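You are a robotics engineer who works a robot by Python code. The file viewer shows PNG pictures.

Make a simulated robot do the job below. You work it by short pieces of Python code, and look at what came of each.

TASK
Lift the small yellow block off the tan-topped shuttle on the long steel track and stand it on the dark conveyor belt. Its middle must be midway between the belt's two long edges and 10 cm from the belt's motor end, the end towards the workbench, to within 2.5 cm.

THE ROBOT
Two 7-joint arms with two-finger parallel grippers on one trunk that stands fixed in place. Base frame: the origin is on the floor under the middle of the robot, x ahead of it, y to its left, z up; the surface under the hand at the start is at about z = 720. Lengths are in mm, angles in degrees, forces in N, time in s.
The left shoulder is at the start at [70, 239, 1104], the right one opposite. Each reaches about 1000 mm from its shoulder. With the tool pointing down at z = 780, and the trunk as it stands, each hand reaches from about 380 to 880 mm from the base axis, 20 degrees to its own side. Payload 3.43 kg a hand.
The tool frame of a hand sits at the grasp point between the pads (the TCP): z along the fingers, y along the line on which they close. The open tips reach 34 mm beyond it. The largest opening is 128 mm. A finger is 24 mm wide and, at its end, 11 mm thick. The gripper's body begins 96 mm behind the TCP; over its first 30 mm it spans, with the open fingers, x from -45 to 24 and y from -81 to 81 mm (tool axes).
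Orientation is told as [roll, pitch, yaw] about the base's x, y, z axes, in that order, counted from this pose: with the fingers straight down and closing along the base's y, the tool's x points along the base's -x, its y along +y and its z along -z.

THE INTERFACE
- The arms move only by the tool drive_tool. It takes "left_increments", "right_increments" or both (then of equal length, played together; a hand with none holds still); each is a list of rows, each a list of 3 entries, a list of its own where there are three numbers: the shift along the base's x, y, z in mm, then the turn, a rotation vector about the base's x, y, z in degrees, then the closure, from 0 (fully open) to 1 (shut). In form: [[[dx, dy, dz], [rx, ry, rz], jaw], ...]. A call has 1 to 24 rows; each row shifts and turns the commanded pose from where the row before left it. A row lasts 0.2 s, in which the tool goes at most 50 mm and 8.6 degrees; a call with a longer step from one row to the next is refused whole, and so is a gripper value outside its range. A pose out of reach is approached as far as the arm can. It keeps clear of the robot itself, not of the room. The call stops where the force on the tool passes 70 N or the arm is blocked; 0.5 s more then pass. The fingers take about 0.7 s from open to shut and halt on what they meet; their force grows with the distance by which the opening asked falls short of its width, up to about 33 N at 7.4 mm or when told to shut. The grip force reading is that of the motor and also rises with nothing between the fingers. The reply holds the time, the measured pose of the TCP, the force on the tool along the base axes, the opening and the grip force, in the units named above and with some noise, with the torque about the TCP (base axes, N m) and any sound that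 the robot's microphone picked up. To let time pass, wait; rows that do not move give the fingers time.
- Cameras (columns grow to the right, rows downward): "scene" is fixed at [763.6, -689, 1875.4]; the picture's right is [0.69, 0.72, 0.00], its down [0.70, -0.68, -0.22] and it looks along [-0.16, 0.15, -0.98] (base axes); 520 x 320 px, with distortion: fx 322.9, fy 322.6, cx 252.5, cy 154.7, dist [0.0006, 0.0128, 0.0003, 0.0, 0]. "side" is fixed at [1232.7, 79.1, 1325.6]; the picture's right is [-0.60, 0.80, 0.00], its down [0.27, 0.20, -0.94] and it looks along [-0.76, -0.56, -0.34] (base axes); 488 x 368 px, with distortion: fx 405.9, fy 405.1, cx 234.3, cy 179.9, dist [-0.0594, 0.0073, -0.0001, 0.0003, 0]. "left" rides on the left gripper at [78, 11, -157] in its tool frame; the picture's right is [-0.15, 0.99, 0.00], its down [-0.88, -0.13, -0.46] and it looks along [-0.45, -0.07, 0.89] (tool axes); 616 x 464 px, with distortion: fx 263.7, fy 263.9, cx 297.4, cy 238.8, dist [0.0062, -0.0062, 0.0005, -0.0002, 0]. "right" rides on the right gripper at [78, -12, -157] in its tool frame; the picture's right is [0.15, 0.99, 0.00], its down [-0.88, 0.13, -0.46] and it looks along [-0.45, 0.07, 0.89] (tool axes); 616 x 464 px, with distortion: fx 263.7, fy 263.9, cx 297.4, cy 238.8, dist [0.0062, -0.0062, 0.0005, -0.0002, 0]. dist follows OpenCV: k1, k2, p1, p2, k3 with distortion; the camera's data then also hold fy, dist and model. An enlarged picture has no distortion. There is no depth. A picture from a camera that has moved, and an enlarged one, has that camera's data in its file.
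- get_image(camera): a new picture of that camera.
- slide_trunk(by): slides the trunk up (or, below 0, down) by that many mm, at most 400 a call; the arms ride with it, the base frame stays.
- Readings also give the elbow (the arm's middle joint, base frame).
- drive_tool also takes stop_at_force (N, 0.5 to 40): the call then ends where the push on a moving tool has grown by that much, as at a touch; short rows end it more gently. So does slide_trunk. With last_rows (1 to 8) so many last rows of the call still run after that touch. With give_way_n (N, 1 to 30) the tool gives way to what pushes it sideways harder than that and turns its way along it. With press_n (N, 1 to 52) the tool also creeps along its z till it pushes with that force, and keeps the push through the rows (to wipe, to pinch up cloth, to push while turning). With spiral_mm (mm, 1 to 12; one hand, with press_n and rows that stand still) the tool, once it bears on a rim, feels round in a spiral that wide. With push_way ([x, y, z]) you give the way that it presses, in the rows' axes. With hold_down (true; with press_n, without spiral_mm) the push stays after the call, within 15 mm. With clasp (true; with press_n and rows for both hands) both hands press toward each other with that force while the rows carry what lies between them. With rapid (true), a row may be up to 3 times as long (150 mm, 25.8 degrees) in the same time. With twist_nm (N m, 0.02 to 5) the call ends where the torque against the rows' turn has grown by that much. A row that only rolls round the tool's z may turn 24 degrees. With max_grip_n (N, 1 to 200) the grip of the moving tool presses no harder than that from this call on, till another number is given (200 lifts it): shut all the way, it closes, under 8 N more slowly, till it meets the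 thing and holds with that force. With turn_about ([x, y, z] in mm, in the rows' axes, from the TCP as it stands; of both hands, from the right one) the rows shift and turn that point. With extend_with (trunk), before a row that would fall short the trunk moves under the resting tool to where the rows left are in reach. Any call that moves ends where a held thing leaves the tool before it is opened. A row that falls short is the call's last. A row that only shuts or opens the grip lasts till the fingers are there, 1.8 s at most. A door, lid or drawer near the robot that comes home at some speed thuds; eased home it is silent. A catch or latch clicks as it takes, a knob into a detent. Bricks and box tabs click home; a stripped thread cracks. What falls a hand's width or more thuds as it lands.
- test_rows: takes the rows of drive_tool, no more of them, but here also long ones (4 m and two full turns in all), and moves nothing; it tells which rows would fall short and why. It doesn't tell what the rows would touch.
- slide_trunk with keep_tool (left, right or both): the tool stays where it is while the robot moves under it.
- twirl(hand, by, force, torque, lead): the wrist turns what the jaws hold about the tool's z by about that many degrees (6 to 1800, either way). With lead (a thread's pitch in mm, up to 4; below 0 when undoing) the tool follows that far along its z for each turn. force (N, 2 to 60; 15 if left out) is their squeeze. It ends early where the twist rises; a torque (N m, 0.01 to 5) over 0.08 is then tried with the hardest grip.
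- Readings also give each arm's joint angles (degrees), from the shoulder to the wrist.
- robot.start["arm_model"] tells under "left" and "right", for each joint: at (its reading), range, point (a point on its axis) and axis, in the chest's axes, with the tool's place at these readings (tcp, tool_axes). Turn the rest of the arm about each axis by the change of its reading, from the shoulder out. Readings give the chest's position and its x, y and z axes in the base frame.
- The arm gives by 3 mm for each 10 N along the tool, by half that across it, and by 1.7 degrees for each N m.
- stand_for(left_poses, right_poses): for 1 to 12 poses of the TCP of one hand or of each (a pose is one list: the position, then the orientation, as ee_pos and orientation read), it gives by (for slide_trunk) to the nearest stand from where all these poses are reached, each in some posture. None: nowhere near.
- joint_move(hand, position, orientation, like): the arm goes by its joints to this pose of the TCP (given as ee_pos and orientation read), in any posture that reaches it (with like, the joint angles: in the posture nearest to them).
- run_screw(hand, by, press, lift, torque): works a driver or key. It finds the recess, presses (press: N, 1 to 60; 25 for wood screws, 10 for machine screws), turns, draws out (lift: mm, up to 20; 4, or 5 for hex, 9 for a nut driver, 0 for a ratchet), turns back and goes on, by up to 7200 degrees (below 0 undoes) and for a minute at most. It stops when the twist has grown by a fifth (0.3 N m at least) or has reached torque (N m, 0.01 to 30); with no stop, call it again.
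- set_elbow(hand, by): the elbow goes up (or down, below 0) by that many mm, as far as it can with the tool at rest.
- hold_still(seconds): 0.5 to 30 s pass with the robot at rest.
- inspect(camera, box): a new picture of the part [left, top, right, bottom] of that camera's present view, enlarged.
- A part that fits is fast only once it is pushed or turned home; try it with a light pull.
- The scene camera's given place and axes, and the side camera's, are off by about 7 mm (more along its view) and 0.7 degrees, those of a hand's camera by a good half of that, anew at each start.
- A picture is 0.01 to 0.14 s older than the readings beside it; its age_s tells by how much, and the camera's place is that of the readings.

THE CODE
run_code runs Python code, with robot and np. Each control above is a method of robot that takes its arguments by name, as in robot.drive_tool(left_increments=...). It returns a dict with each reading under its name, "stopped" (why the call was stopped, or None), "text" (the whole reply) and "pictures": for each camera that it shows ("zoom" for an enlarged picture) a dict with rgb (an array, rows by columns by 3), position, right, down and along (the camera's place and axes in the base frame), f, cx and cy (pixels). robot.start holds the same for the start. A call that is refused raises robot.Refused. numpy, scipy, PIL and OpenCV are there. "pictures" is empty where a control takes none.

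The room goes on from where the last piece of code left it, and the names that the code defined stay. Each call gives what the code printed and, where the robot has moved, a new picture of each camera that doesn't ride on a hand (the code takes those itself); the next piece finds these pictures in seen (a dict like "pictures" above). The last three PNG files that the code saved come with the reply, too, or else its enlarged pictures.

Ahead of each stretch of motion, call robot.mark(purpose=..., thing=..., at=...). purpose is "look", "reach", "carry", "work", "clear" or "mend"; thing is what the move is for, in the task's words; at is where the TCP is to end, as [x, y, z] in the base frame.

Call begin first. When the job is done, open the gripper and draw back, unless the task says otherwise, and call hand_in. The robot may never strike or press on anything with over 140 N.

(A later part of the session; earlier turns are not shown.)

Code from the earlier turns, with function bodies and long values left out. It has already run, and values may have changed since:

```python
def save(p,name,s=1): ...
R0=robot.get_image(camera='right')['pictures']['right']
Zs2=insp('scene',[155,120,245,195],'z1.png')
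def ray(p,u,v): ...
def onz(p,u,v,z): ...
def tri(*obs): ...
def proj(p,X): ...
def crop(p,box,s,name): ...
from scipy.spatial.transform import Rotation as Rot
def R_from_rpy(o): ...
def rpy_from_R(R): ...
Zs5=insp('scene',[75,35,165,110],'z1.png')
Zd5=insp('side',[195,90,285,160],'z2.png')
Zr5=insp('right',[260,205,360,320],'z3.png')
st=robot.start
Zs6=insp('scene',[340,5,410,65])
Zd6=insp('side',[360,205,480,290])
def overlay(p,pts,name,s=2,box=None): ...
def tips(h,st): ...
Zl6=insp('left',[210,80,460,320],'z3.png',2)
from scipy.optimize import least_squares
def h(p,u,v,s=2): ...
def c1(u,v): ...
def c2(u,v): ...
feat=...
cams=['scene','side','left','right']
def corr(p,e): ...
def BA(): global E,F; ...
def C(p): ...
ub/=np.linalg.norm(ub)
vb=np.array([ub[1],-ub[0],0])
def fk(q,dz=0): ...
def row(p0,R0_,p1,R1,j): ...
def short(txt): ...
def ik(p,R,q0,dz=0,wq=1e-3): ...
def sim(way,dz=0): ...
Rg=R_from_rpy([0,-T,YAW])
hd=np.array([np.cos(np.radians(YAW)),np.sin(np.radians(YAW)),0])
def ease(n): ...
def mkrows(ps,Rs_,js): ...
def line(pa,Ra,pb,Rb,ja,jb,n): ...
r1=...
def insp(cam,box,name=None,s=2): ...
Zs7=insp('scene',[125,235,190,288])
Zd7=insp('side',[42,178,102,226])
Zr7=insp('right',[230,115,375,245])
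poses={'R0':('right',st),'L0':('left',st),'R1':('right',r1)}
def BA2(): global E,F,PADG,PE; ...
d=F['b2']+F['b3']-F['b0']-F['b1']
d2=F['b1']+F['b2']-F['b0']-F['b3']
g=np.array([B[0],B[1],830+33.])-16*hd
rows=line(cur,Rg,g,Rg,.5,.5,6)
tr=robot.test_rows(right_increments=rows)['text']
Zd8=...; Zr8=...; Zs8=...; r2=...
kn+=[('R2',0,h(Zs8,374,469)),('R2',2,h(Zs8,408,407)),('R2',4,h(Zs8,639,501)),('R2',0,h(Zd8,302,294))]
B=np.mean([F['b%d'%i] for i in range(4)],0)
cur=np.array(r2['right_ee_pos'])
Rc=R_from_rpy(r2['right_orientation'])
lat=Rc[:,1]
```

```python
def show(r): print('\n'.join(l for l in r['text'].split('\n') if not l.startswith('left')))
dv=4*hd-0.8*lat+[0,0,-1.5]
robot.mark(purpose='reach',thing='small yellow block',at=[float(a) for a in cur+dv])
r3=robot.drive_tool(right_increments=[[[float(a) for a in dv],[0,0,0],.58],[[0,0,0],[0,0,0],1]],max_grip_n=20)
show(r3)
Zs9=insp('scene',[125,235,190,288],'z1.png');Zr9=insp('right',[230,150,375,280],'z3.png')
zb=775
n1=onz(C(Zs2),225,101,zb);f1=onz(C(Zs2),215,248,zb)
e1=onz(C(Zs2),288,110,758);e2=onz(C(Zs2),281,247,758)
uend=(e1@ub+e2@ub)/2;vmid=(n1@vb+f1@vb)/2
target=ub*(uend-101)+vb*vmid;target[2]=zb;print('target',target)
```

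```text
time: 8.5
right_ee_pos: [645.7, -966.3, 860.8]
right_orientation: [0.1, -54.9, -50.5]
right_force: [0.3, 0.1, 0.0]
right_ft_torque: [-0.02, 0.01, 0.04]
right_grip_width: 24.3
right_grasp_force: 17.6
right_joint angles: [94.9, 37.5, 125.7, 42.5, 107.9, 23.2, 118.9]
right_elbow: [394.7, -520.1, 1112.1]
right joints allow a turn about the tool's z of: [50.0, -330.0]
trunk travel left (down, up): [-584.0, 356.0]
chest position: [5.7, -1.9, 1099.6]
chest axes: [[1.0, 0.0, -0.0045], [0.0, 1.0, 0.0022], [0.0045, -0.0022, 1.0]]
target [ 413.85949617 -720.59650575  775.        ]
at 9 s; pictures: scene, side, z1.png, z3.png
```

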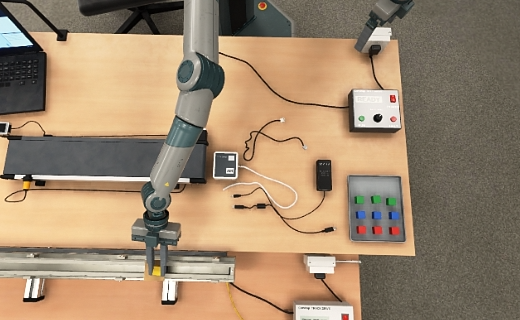

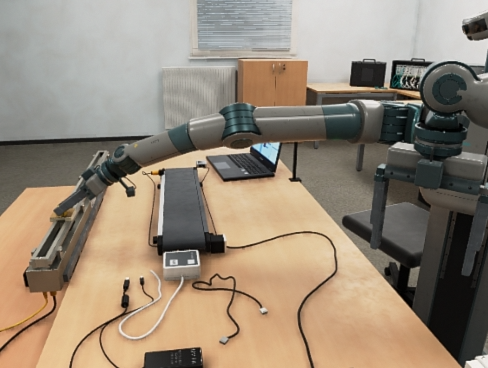

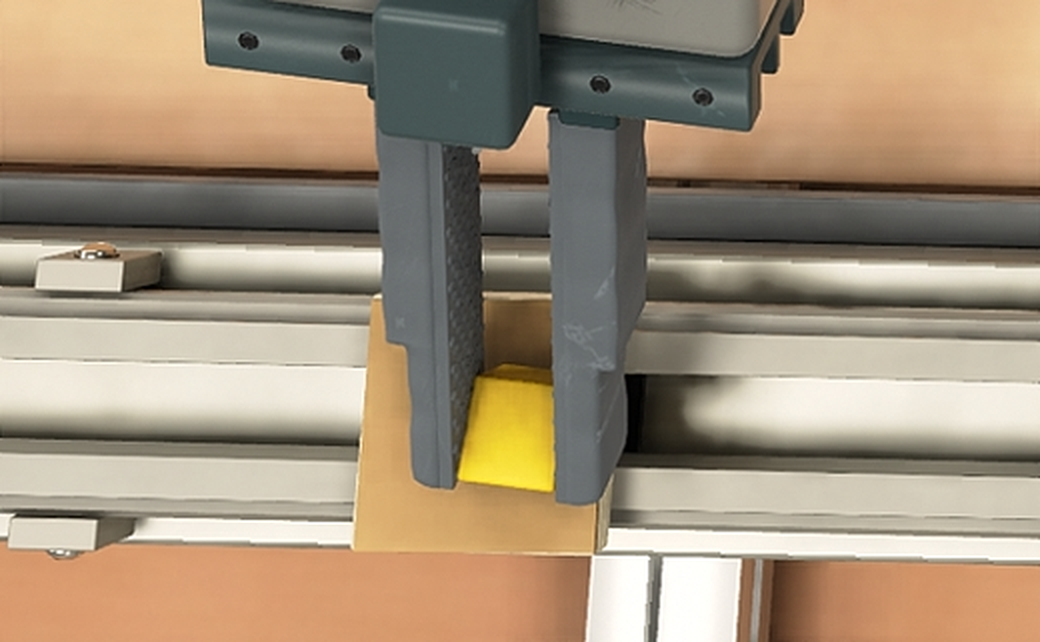

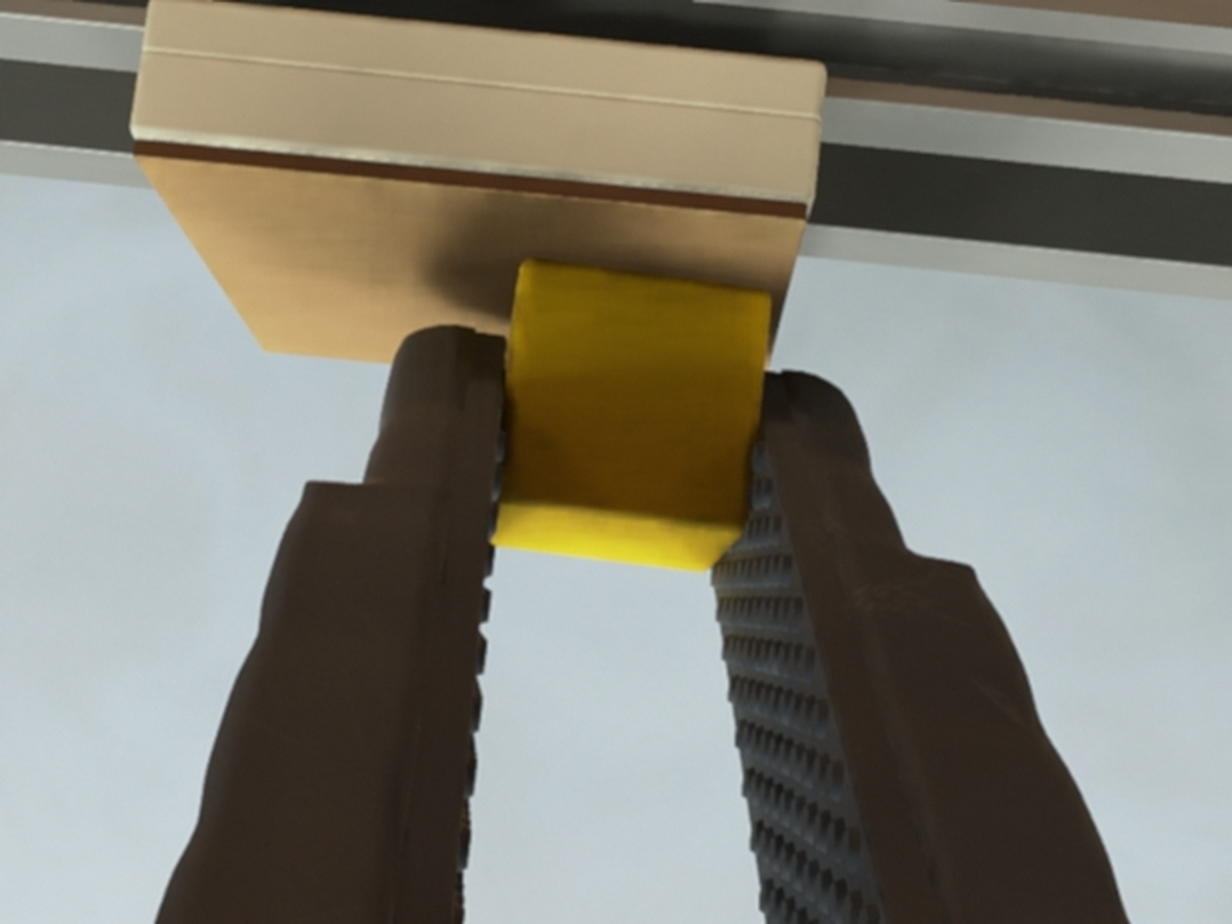

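```python
cur=np.array(r3['right_ee_pos']);Rc=R_from_rpy(r3['right_orientation'])
off=Rc.T@(np.array([B[0],B[1],828.7])-cur);off[1]=0;print(off)
def bez(P,s):
    P=[np.array(p,float) for p in P]
    while len(P)>1: P=[a+(b-a)*s for a,b in zip(P,P[1:])]
    return P[0]
def carry(yawp,n=18):
    dR=Rot.from_euler('z',yawp+50.5,degrees=True).as_matrix();Rp=dR@Rc
    pl=target-Rp@off;ab=pl+[0,0,12]
    s=ease(n);ps=[bez([cur,cur+[0,0,85],ab+[0,0,110],ab],a) for a in s]
    Rr=[Rot.from_euler('z',(yawp+50.5)*(a*a*(3-2*a)),degrees=True).as_matrix()@Rc for a in s]
    return mkrows(ps,Rr,[1]*(n+1)),pl,ab,Rp,ps
for yawp in (-45,-40,-35,-30):
    rows,pl,ab,Rp,ps=carry(yawp)
    lo=pl-[0,0,20]
    print(yawp,pl.round(1),short(robot.test_rows(right_increments=rows+[row(ab,Rp,lo,Rp,1),row(lo,Rp,pl+[0,0,120]-30*Rp[:,2],Rp,.5)])['text']))
print(np.round(ps))
```

```text
[15.62679255  0.         33.58686279]
-45 [ 400.7 -707.6  807.1] every row is in reach
-40 [ 399.7 -708.8  807.1] every row is in reach
-35 [ 398.7 -710.   807.1] every row is in reach
-30 [ 397.8 -711.4  807.1] every row is in reach
[[ 646. -966.  861.]
 [ 646. -966.  863.]
 [ 645. -965.  869.]
 [ 642. -962.  878.]
 [ 635. -955.  888.]
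 [ 623. -943.  898.]
 [ 604. -924.  907.]
 [ 581. -899.  912.]
 [ 552. -870.  915.]
 [ 522. -839.  913.]
 [ 491. -807.  907.]
 [ 463. -778.  898.]
 [ 439. -754.  886.]
 [ 421. -735.  871.]
 [ 409. -723.  856.]
 [ 402. -715.  842.]
 [ 399. -712.  830.]
 [ 398. -711.  822.]
 [ 398. -711.  819.]]
at 9 s; pictures: scene, side
```

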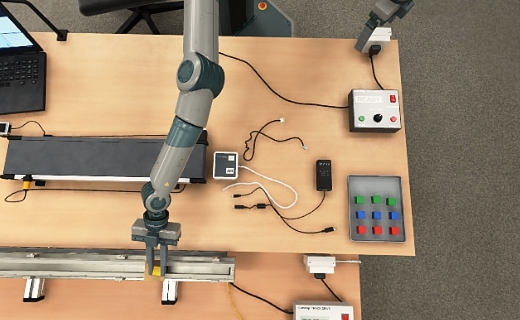

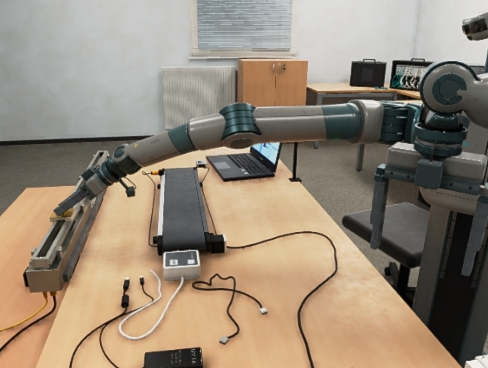

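```python
rows,pl,ab,Rp,ps=carry(-41)
robot.mark(purpose='carry',thing='small yellow block',at=[float(a) for a in pl])
r4=robot.drive_tool(right_increments=rows);show(r4);print(ab)
Zs10=insp('scene',[140,125,225,190],'z1.png');Zd10=insp('side',[145,200,225,262],'z2.png')
R4=robot.get_image(camera='right')['pictures']['right'];R4['cam']='right';save(R4,'r.png',2)
```

```text
time: 13.2
right_ee_pos: [400.6, -712.2, 819.8]
right_orientation: [-0.3, -55.1, -40.8]
right_force: [-0.8, -0.4, -1.1]
right_ft_torque: [-0.02, 0.0, 0.01]
right_grip_width: 24.3
right_grasp_force: 17.8
right_joint angles: [100.9, 19.7, 122.8, 126.0, 157.1, 81.7, 52.3]
right_elbow: [462.9, -410.3, 1157.2]
right joints allow a turn about the tool's z of: [190.0, -250.0]
trunk travel left (down, up): [-584.0, 356.0]
chest position: [5.3, -1.9, 1099.8]
chest axes: [[1.0, 0.0, -0.0042], [0.0, 1.0, 0.0015], [0.0042, -0.0015, 1.0]]
[ 399.86377655 -708.50788471  819.097649  ]
at 13 s; pictures: scene, side, z1.png, z2.png, r.png
```

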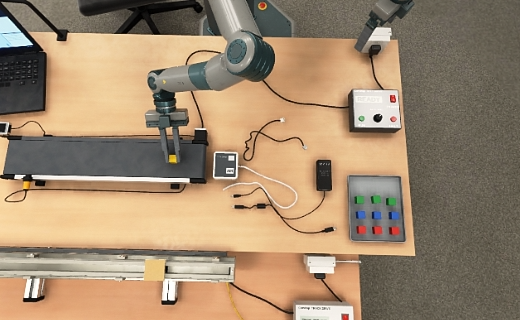

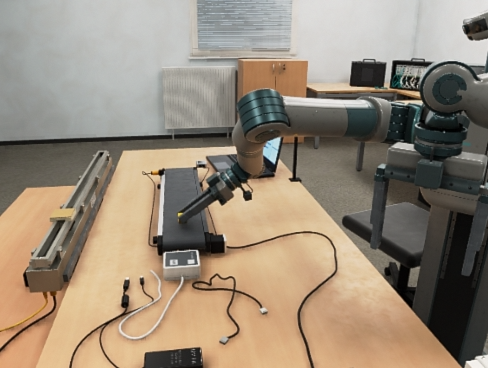

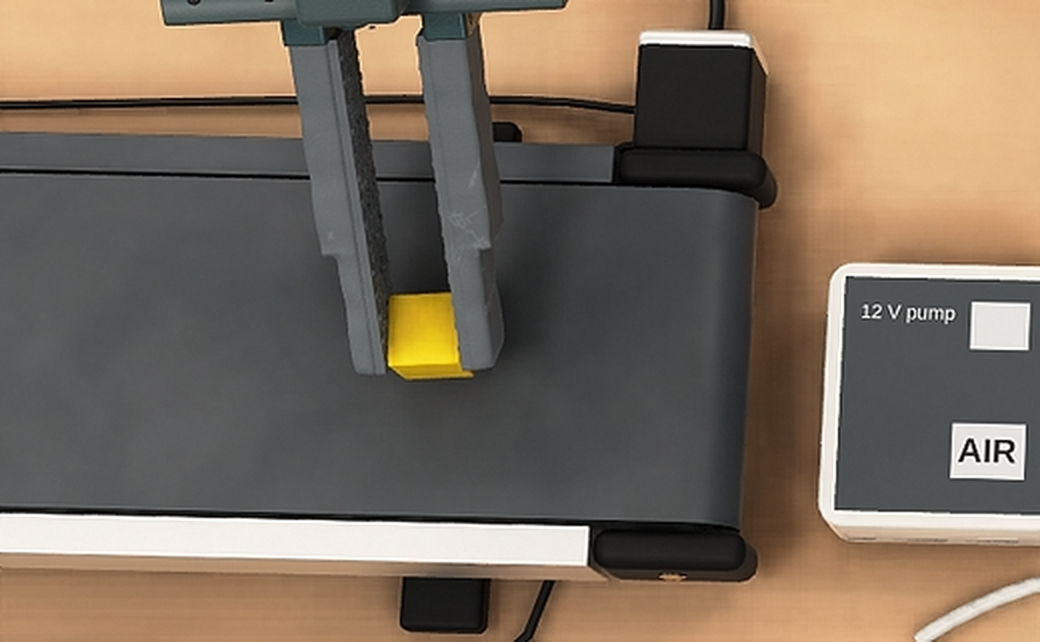

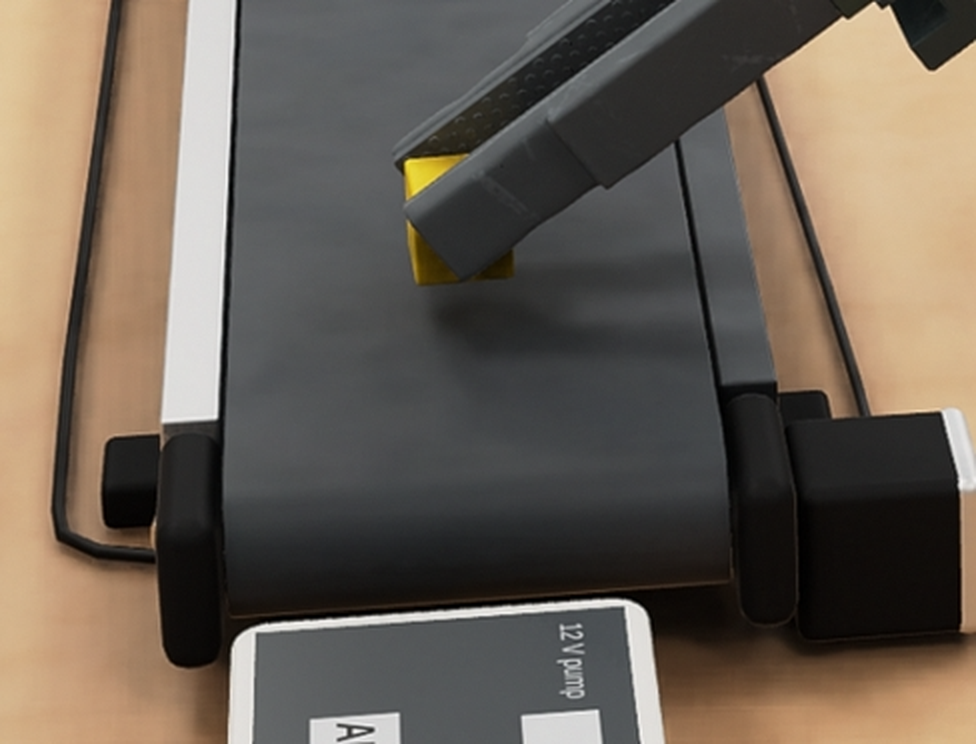

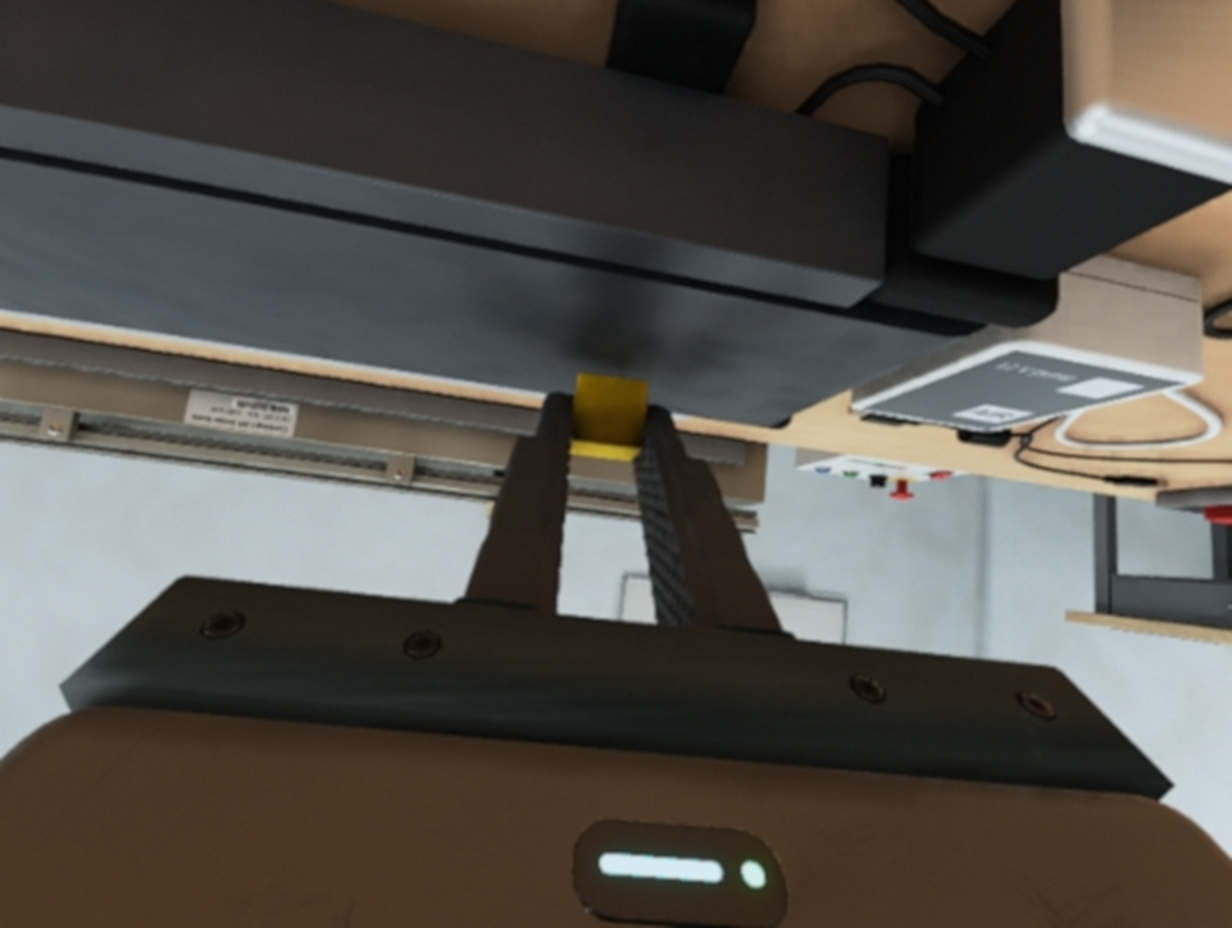

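```python
def Ch(p,u,v,s=2): return h(C(p),u,v,s)
a=tri(Ch(Zs10,388,367),Ch(Zd10,404,158));b=tri(Ch(Zs10,474,377),Ch(Zd10,416,285));print(a,b)
c=(a[0]+b[0])/2-12.5*np.array([np.cos(np.radians(-41)),np.sin(np.radians(-41)),0])
print('centre',c,'from end',uend-c@ub,'off middle',c@vb-vmid)
print(tri(Ch(Zs10,612,183),Ch(Zd10,723,385),Ch(R4,848,306)),tri(Ch(Zs10,614,146),Ch(Zd10,776,380),Ch(R4,884,282)))
rows=[[[0,0,-4],[0,0,0],1]]*2+[[[0,0,-2],[0,0,0],1]]+[[[0,0,-1],[0,0,0],1]]*9
print(robot.test_rows(right_increments=rows)['text'])
```

```text
(array([ 414.4, -740.4,  812.8]), [0.2, 0.2]) (array([ 429.8, -722.6,  788. ]), [0.0, 0.0])
centre [ 412.66613025 -723.29926214  800.4       ] from end 103.75291951353246 off middle 1.072589599176922
(array([ 407.1, -640.4,  775.8]), [0.7, 0.6, 0.6]) (array([ 397.5, -630.7,  776.1]), [0.9, 0.3, 0.9])
every row is in reach
at 13 s; pictures: scene, side
```

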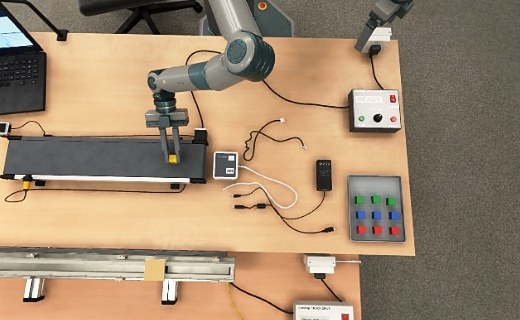

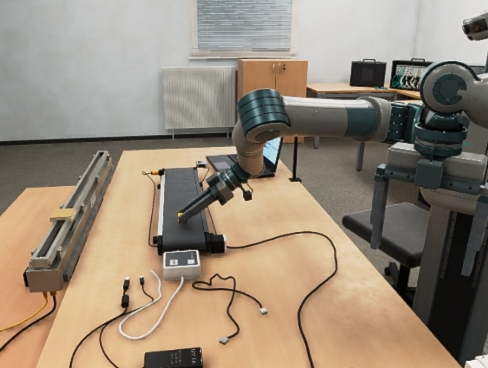

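```python
rows=[[[.8,.8,-4],[0,0,0],1]]*2+[[[0,0,-2],[0,0,0],1]]+[[[0,0,-1],[0,0,0],1]]*7
robot.mark(purpose='carry',thing='small yellow block',at=[402.,-710.,807.5])
r5=robot.drive_tool(right_increments=rows,stop_at_force=3);show(r5)
Zd11=insp('side',[145,200,225,262],'z2.png');Zr11=insp('right',[230,150,375,280],'z3.png')
```

```text
time: 16.0
right_ee_pos: [400.8, -710.0, 804.7]
right_orientation: [-0.3, -55.2, -40.8]
right_force: [-0.2, -0.2, 1.8]
right_ft_torque: [0.01, -0.02, 0.01]
right_grip_width: 24.3
right_grasp_force: 17.3
right_joint angles: [99.4, 20.0, 124.7, 125.1, 158.9, 81.8, 51.8]
right_elbow: [458.9, -413.1, 1146.7]
right joints allow a turn about the tool's z of: [190.0, -250.0]
trunk travel left (down, up): [-581.0, 359.0]
chest position: [5.1, -1.7, 1099.7]
chest axes: [[1.0, 0.0, -0.0041], [0.0, 1.0, 0.0013], [0.0041, -0.0013, 1.0]]
stopped in row 10 (right hand): the force on the tool changed by as much as was asked; the commanded pose now lies on the row's line, as far along as the tool got
at 16 s; pictures: scene, side, z2.png, z3.png
```

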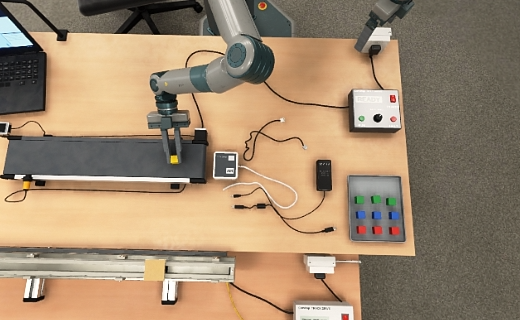

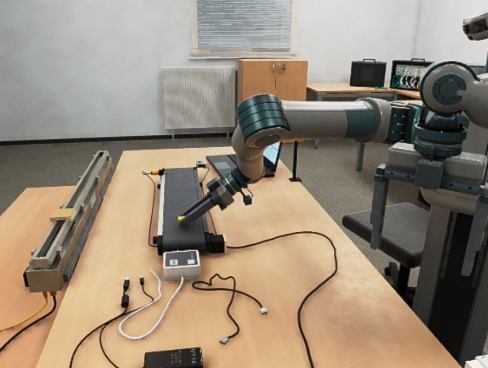

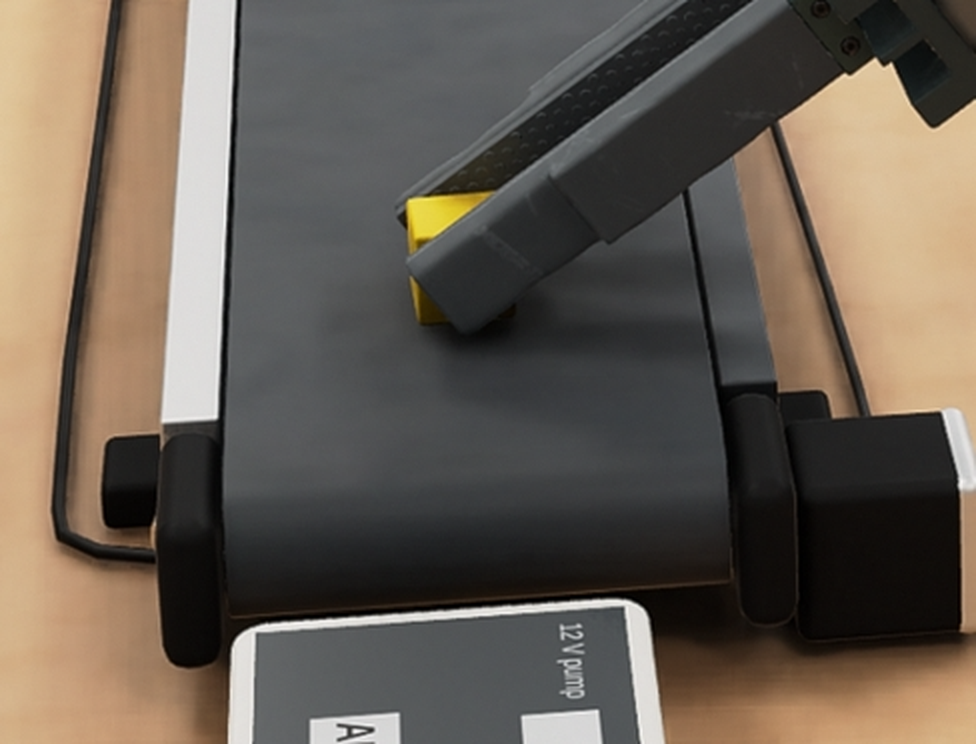

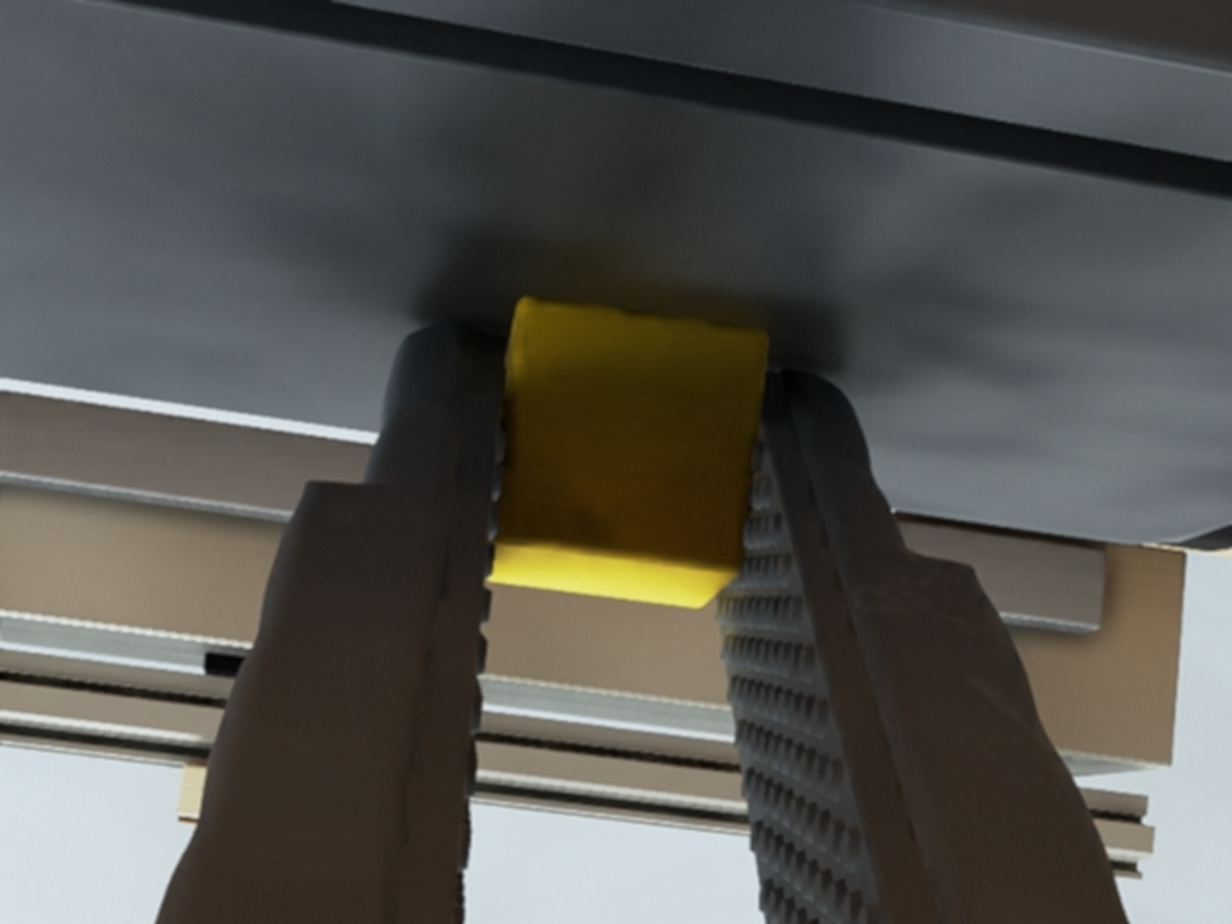

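```python
cur=np.array(r5['right_ee_pos']);Rc=R_from_rpy(r5['right_orientation'])
end=cur+[0,0,125]-35*Rc[:,2]
rows=[[[0,0,0],[0,0,0],.62]]+line(cur,Rc,end,Rc,.55,0,8)
tr=robot.test_rows(right_increments=rows)['text'];print(tr)
if tr.startswith('every'):
    robot.mark(purpose='clear',thing='small yellow block',at=[float(a) for a in end])
    r6=robot.drive_tool(right_increments=rows);show(r6)
    Zs12=insp('scene',[140,125,225,190],'z1.png');Zd12=insp('side',[145,200,225,262],'z2.png');Zs13=insp('scene',[127,245,187,295],'z3.png',1)
```

```text
every row is in reach
time: 18.5
right_ee_pos: [379.4, -691.4, 948.4]
right_orientation: [-0.4, -55.2, -40.8]
right_force: [1.1, -0.6, 0.1]
right_ft_torque: [-0.02, -0.02, 0.01]
right_grip_width: 127.9
right_grasp_force: 0.0
right_joint angles: [114.7, 13.7, 106.0, 135.3, 141.1, 82.2, 56.1]
right_elbow: [444.9, -370.1, 1264.4]
right joints allow a turn about the tool's z of: [180.0, -280.0]
trunk travel left (down, up): [-581.0, 359.0]
chest position: [5.1, -1.6, 1099.8]
chest axes: [[1.0, 0.0, -0.0041], [0.0, 1.0, 0.0013], [0.0041, -0.0013, 1.0]]
at 18 s; pictures: scene, side, z1.png, z2.png, z3.png
```

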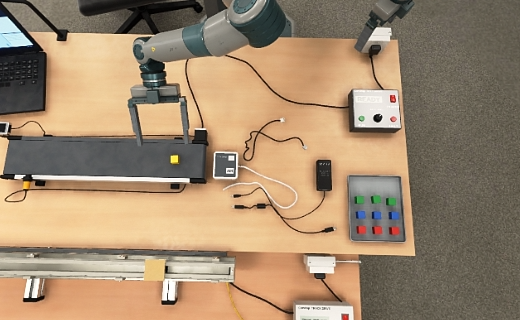

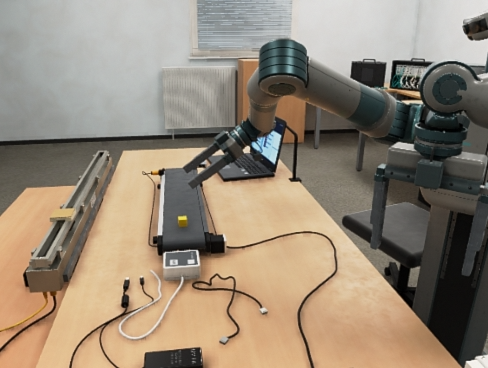

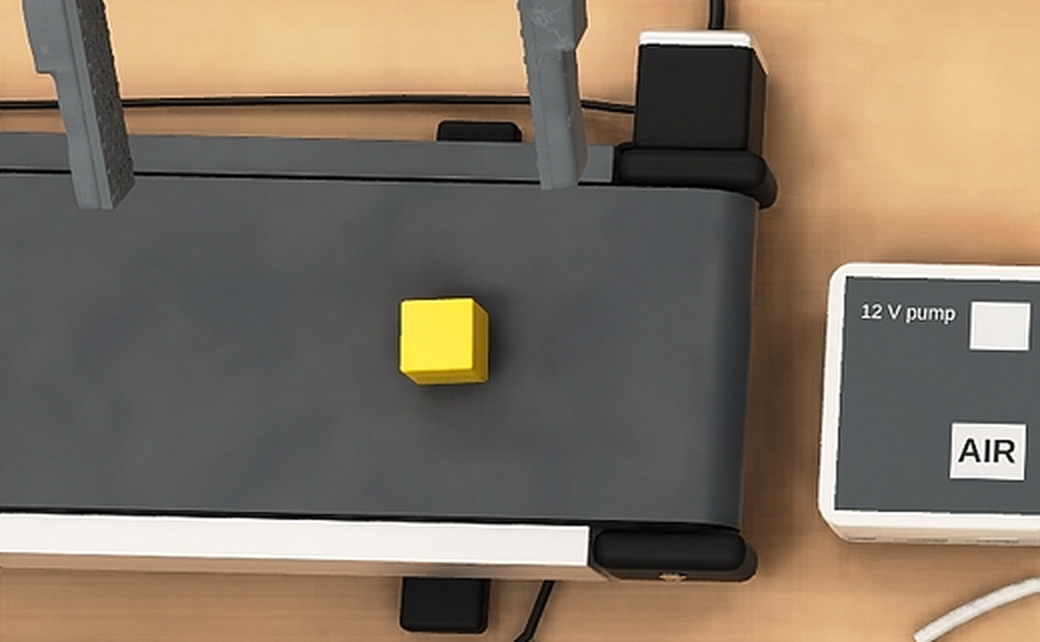

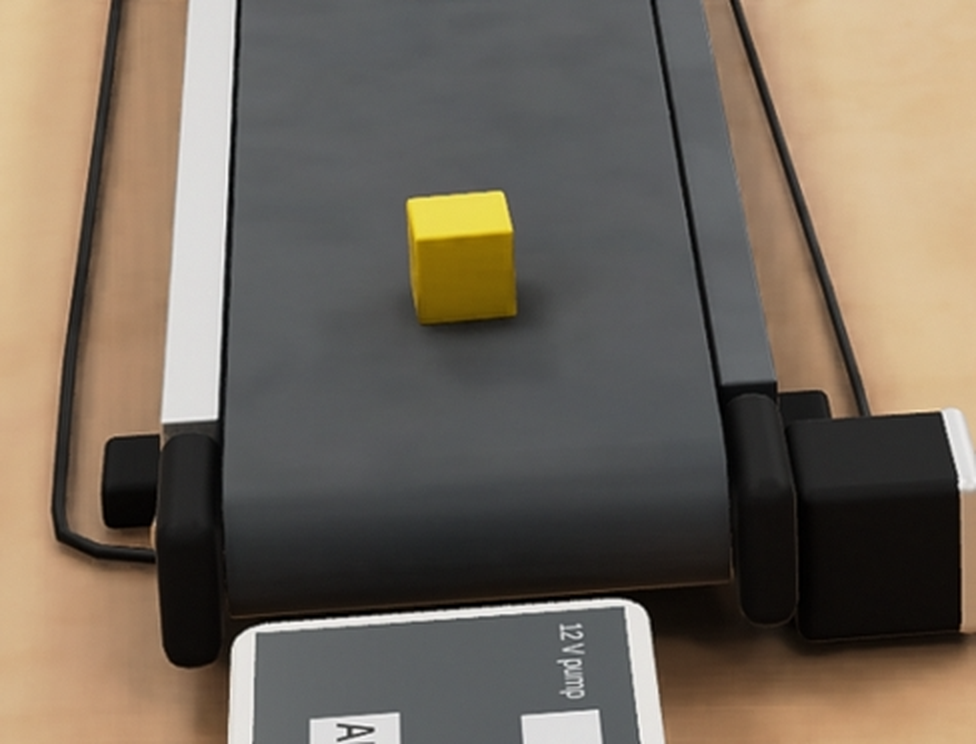

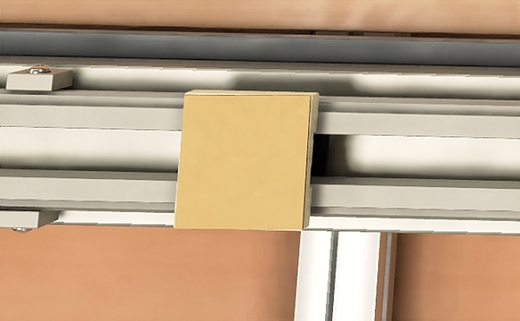

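```python
cs=[tri(Ch(Zs12,*a),Ch(Zd12,*b))[0] for a,b in [((401,299),(504,190)),((473,298),(513,231)),((472,370),(414,238)),((400,372),(406,197))]]
c=np.mean(cs,0);print(np.array(cs),c,'from end',uend-c@ub,'off middle',c@vb-vmid)
```

```text
[[ 396.1 -722.4  802.2]
 [ 412.8 -704.1  801.9]
 [ 431.7 -720.8  802.3]
 [ 415.3 -739.2  802.6]] [ 413.975 -721.625  802.25 ] from end 101.64402685557535 off middle 0.8101672441217715
at 18 s; pictures: none, as the robot has not moved
```

Request:
hand_in()

```text
Handed in.
```

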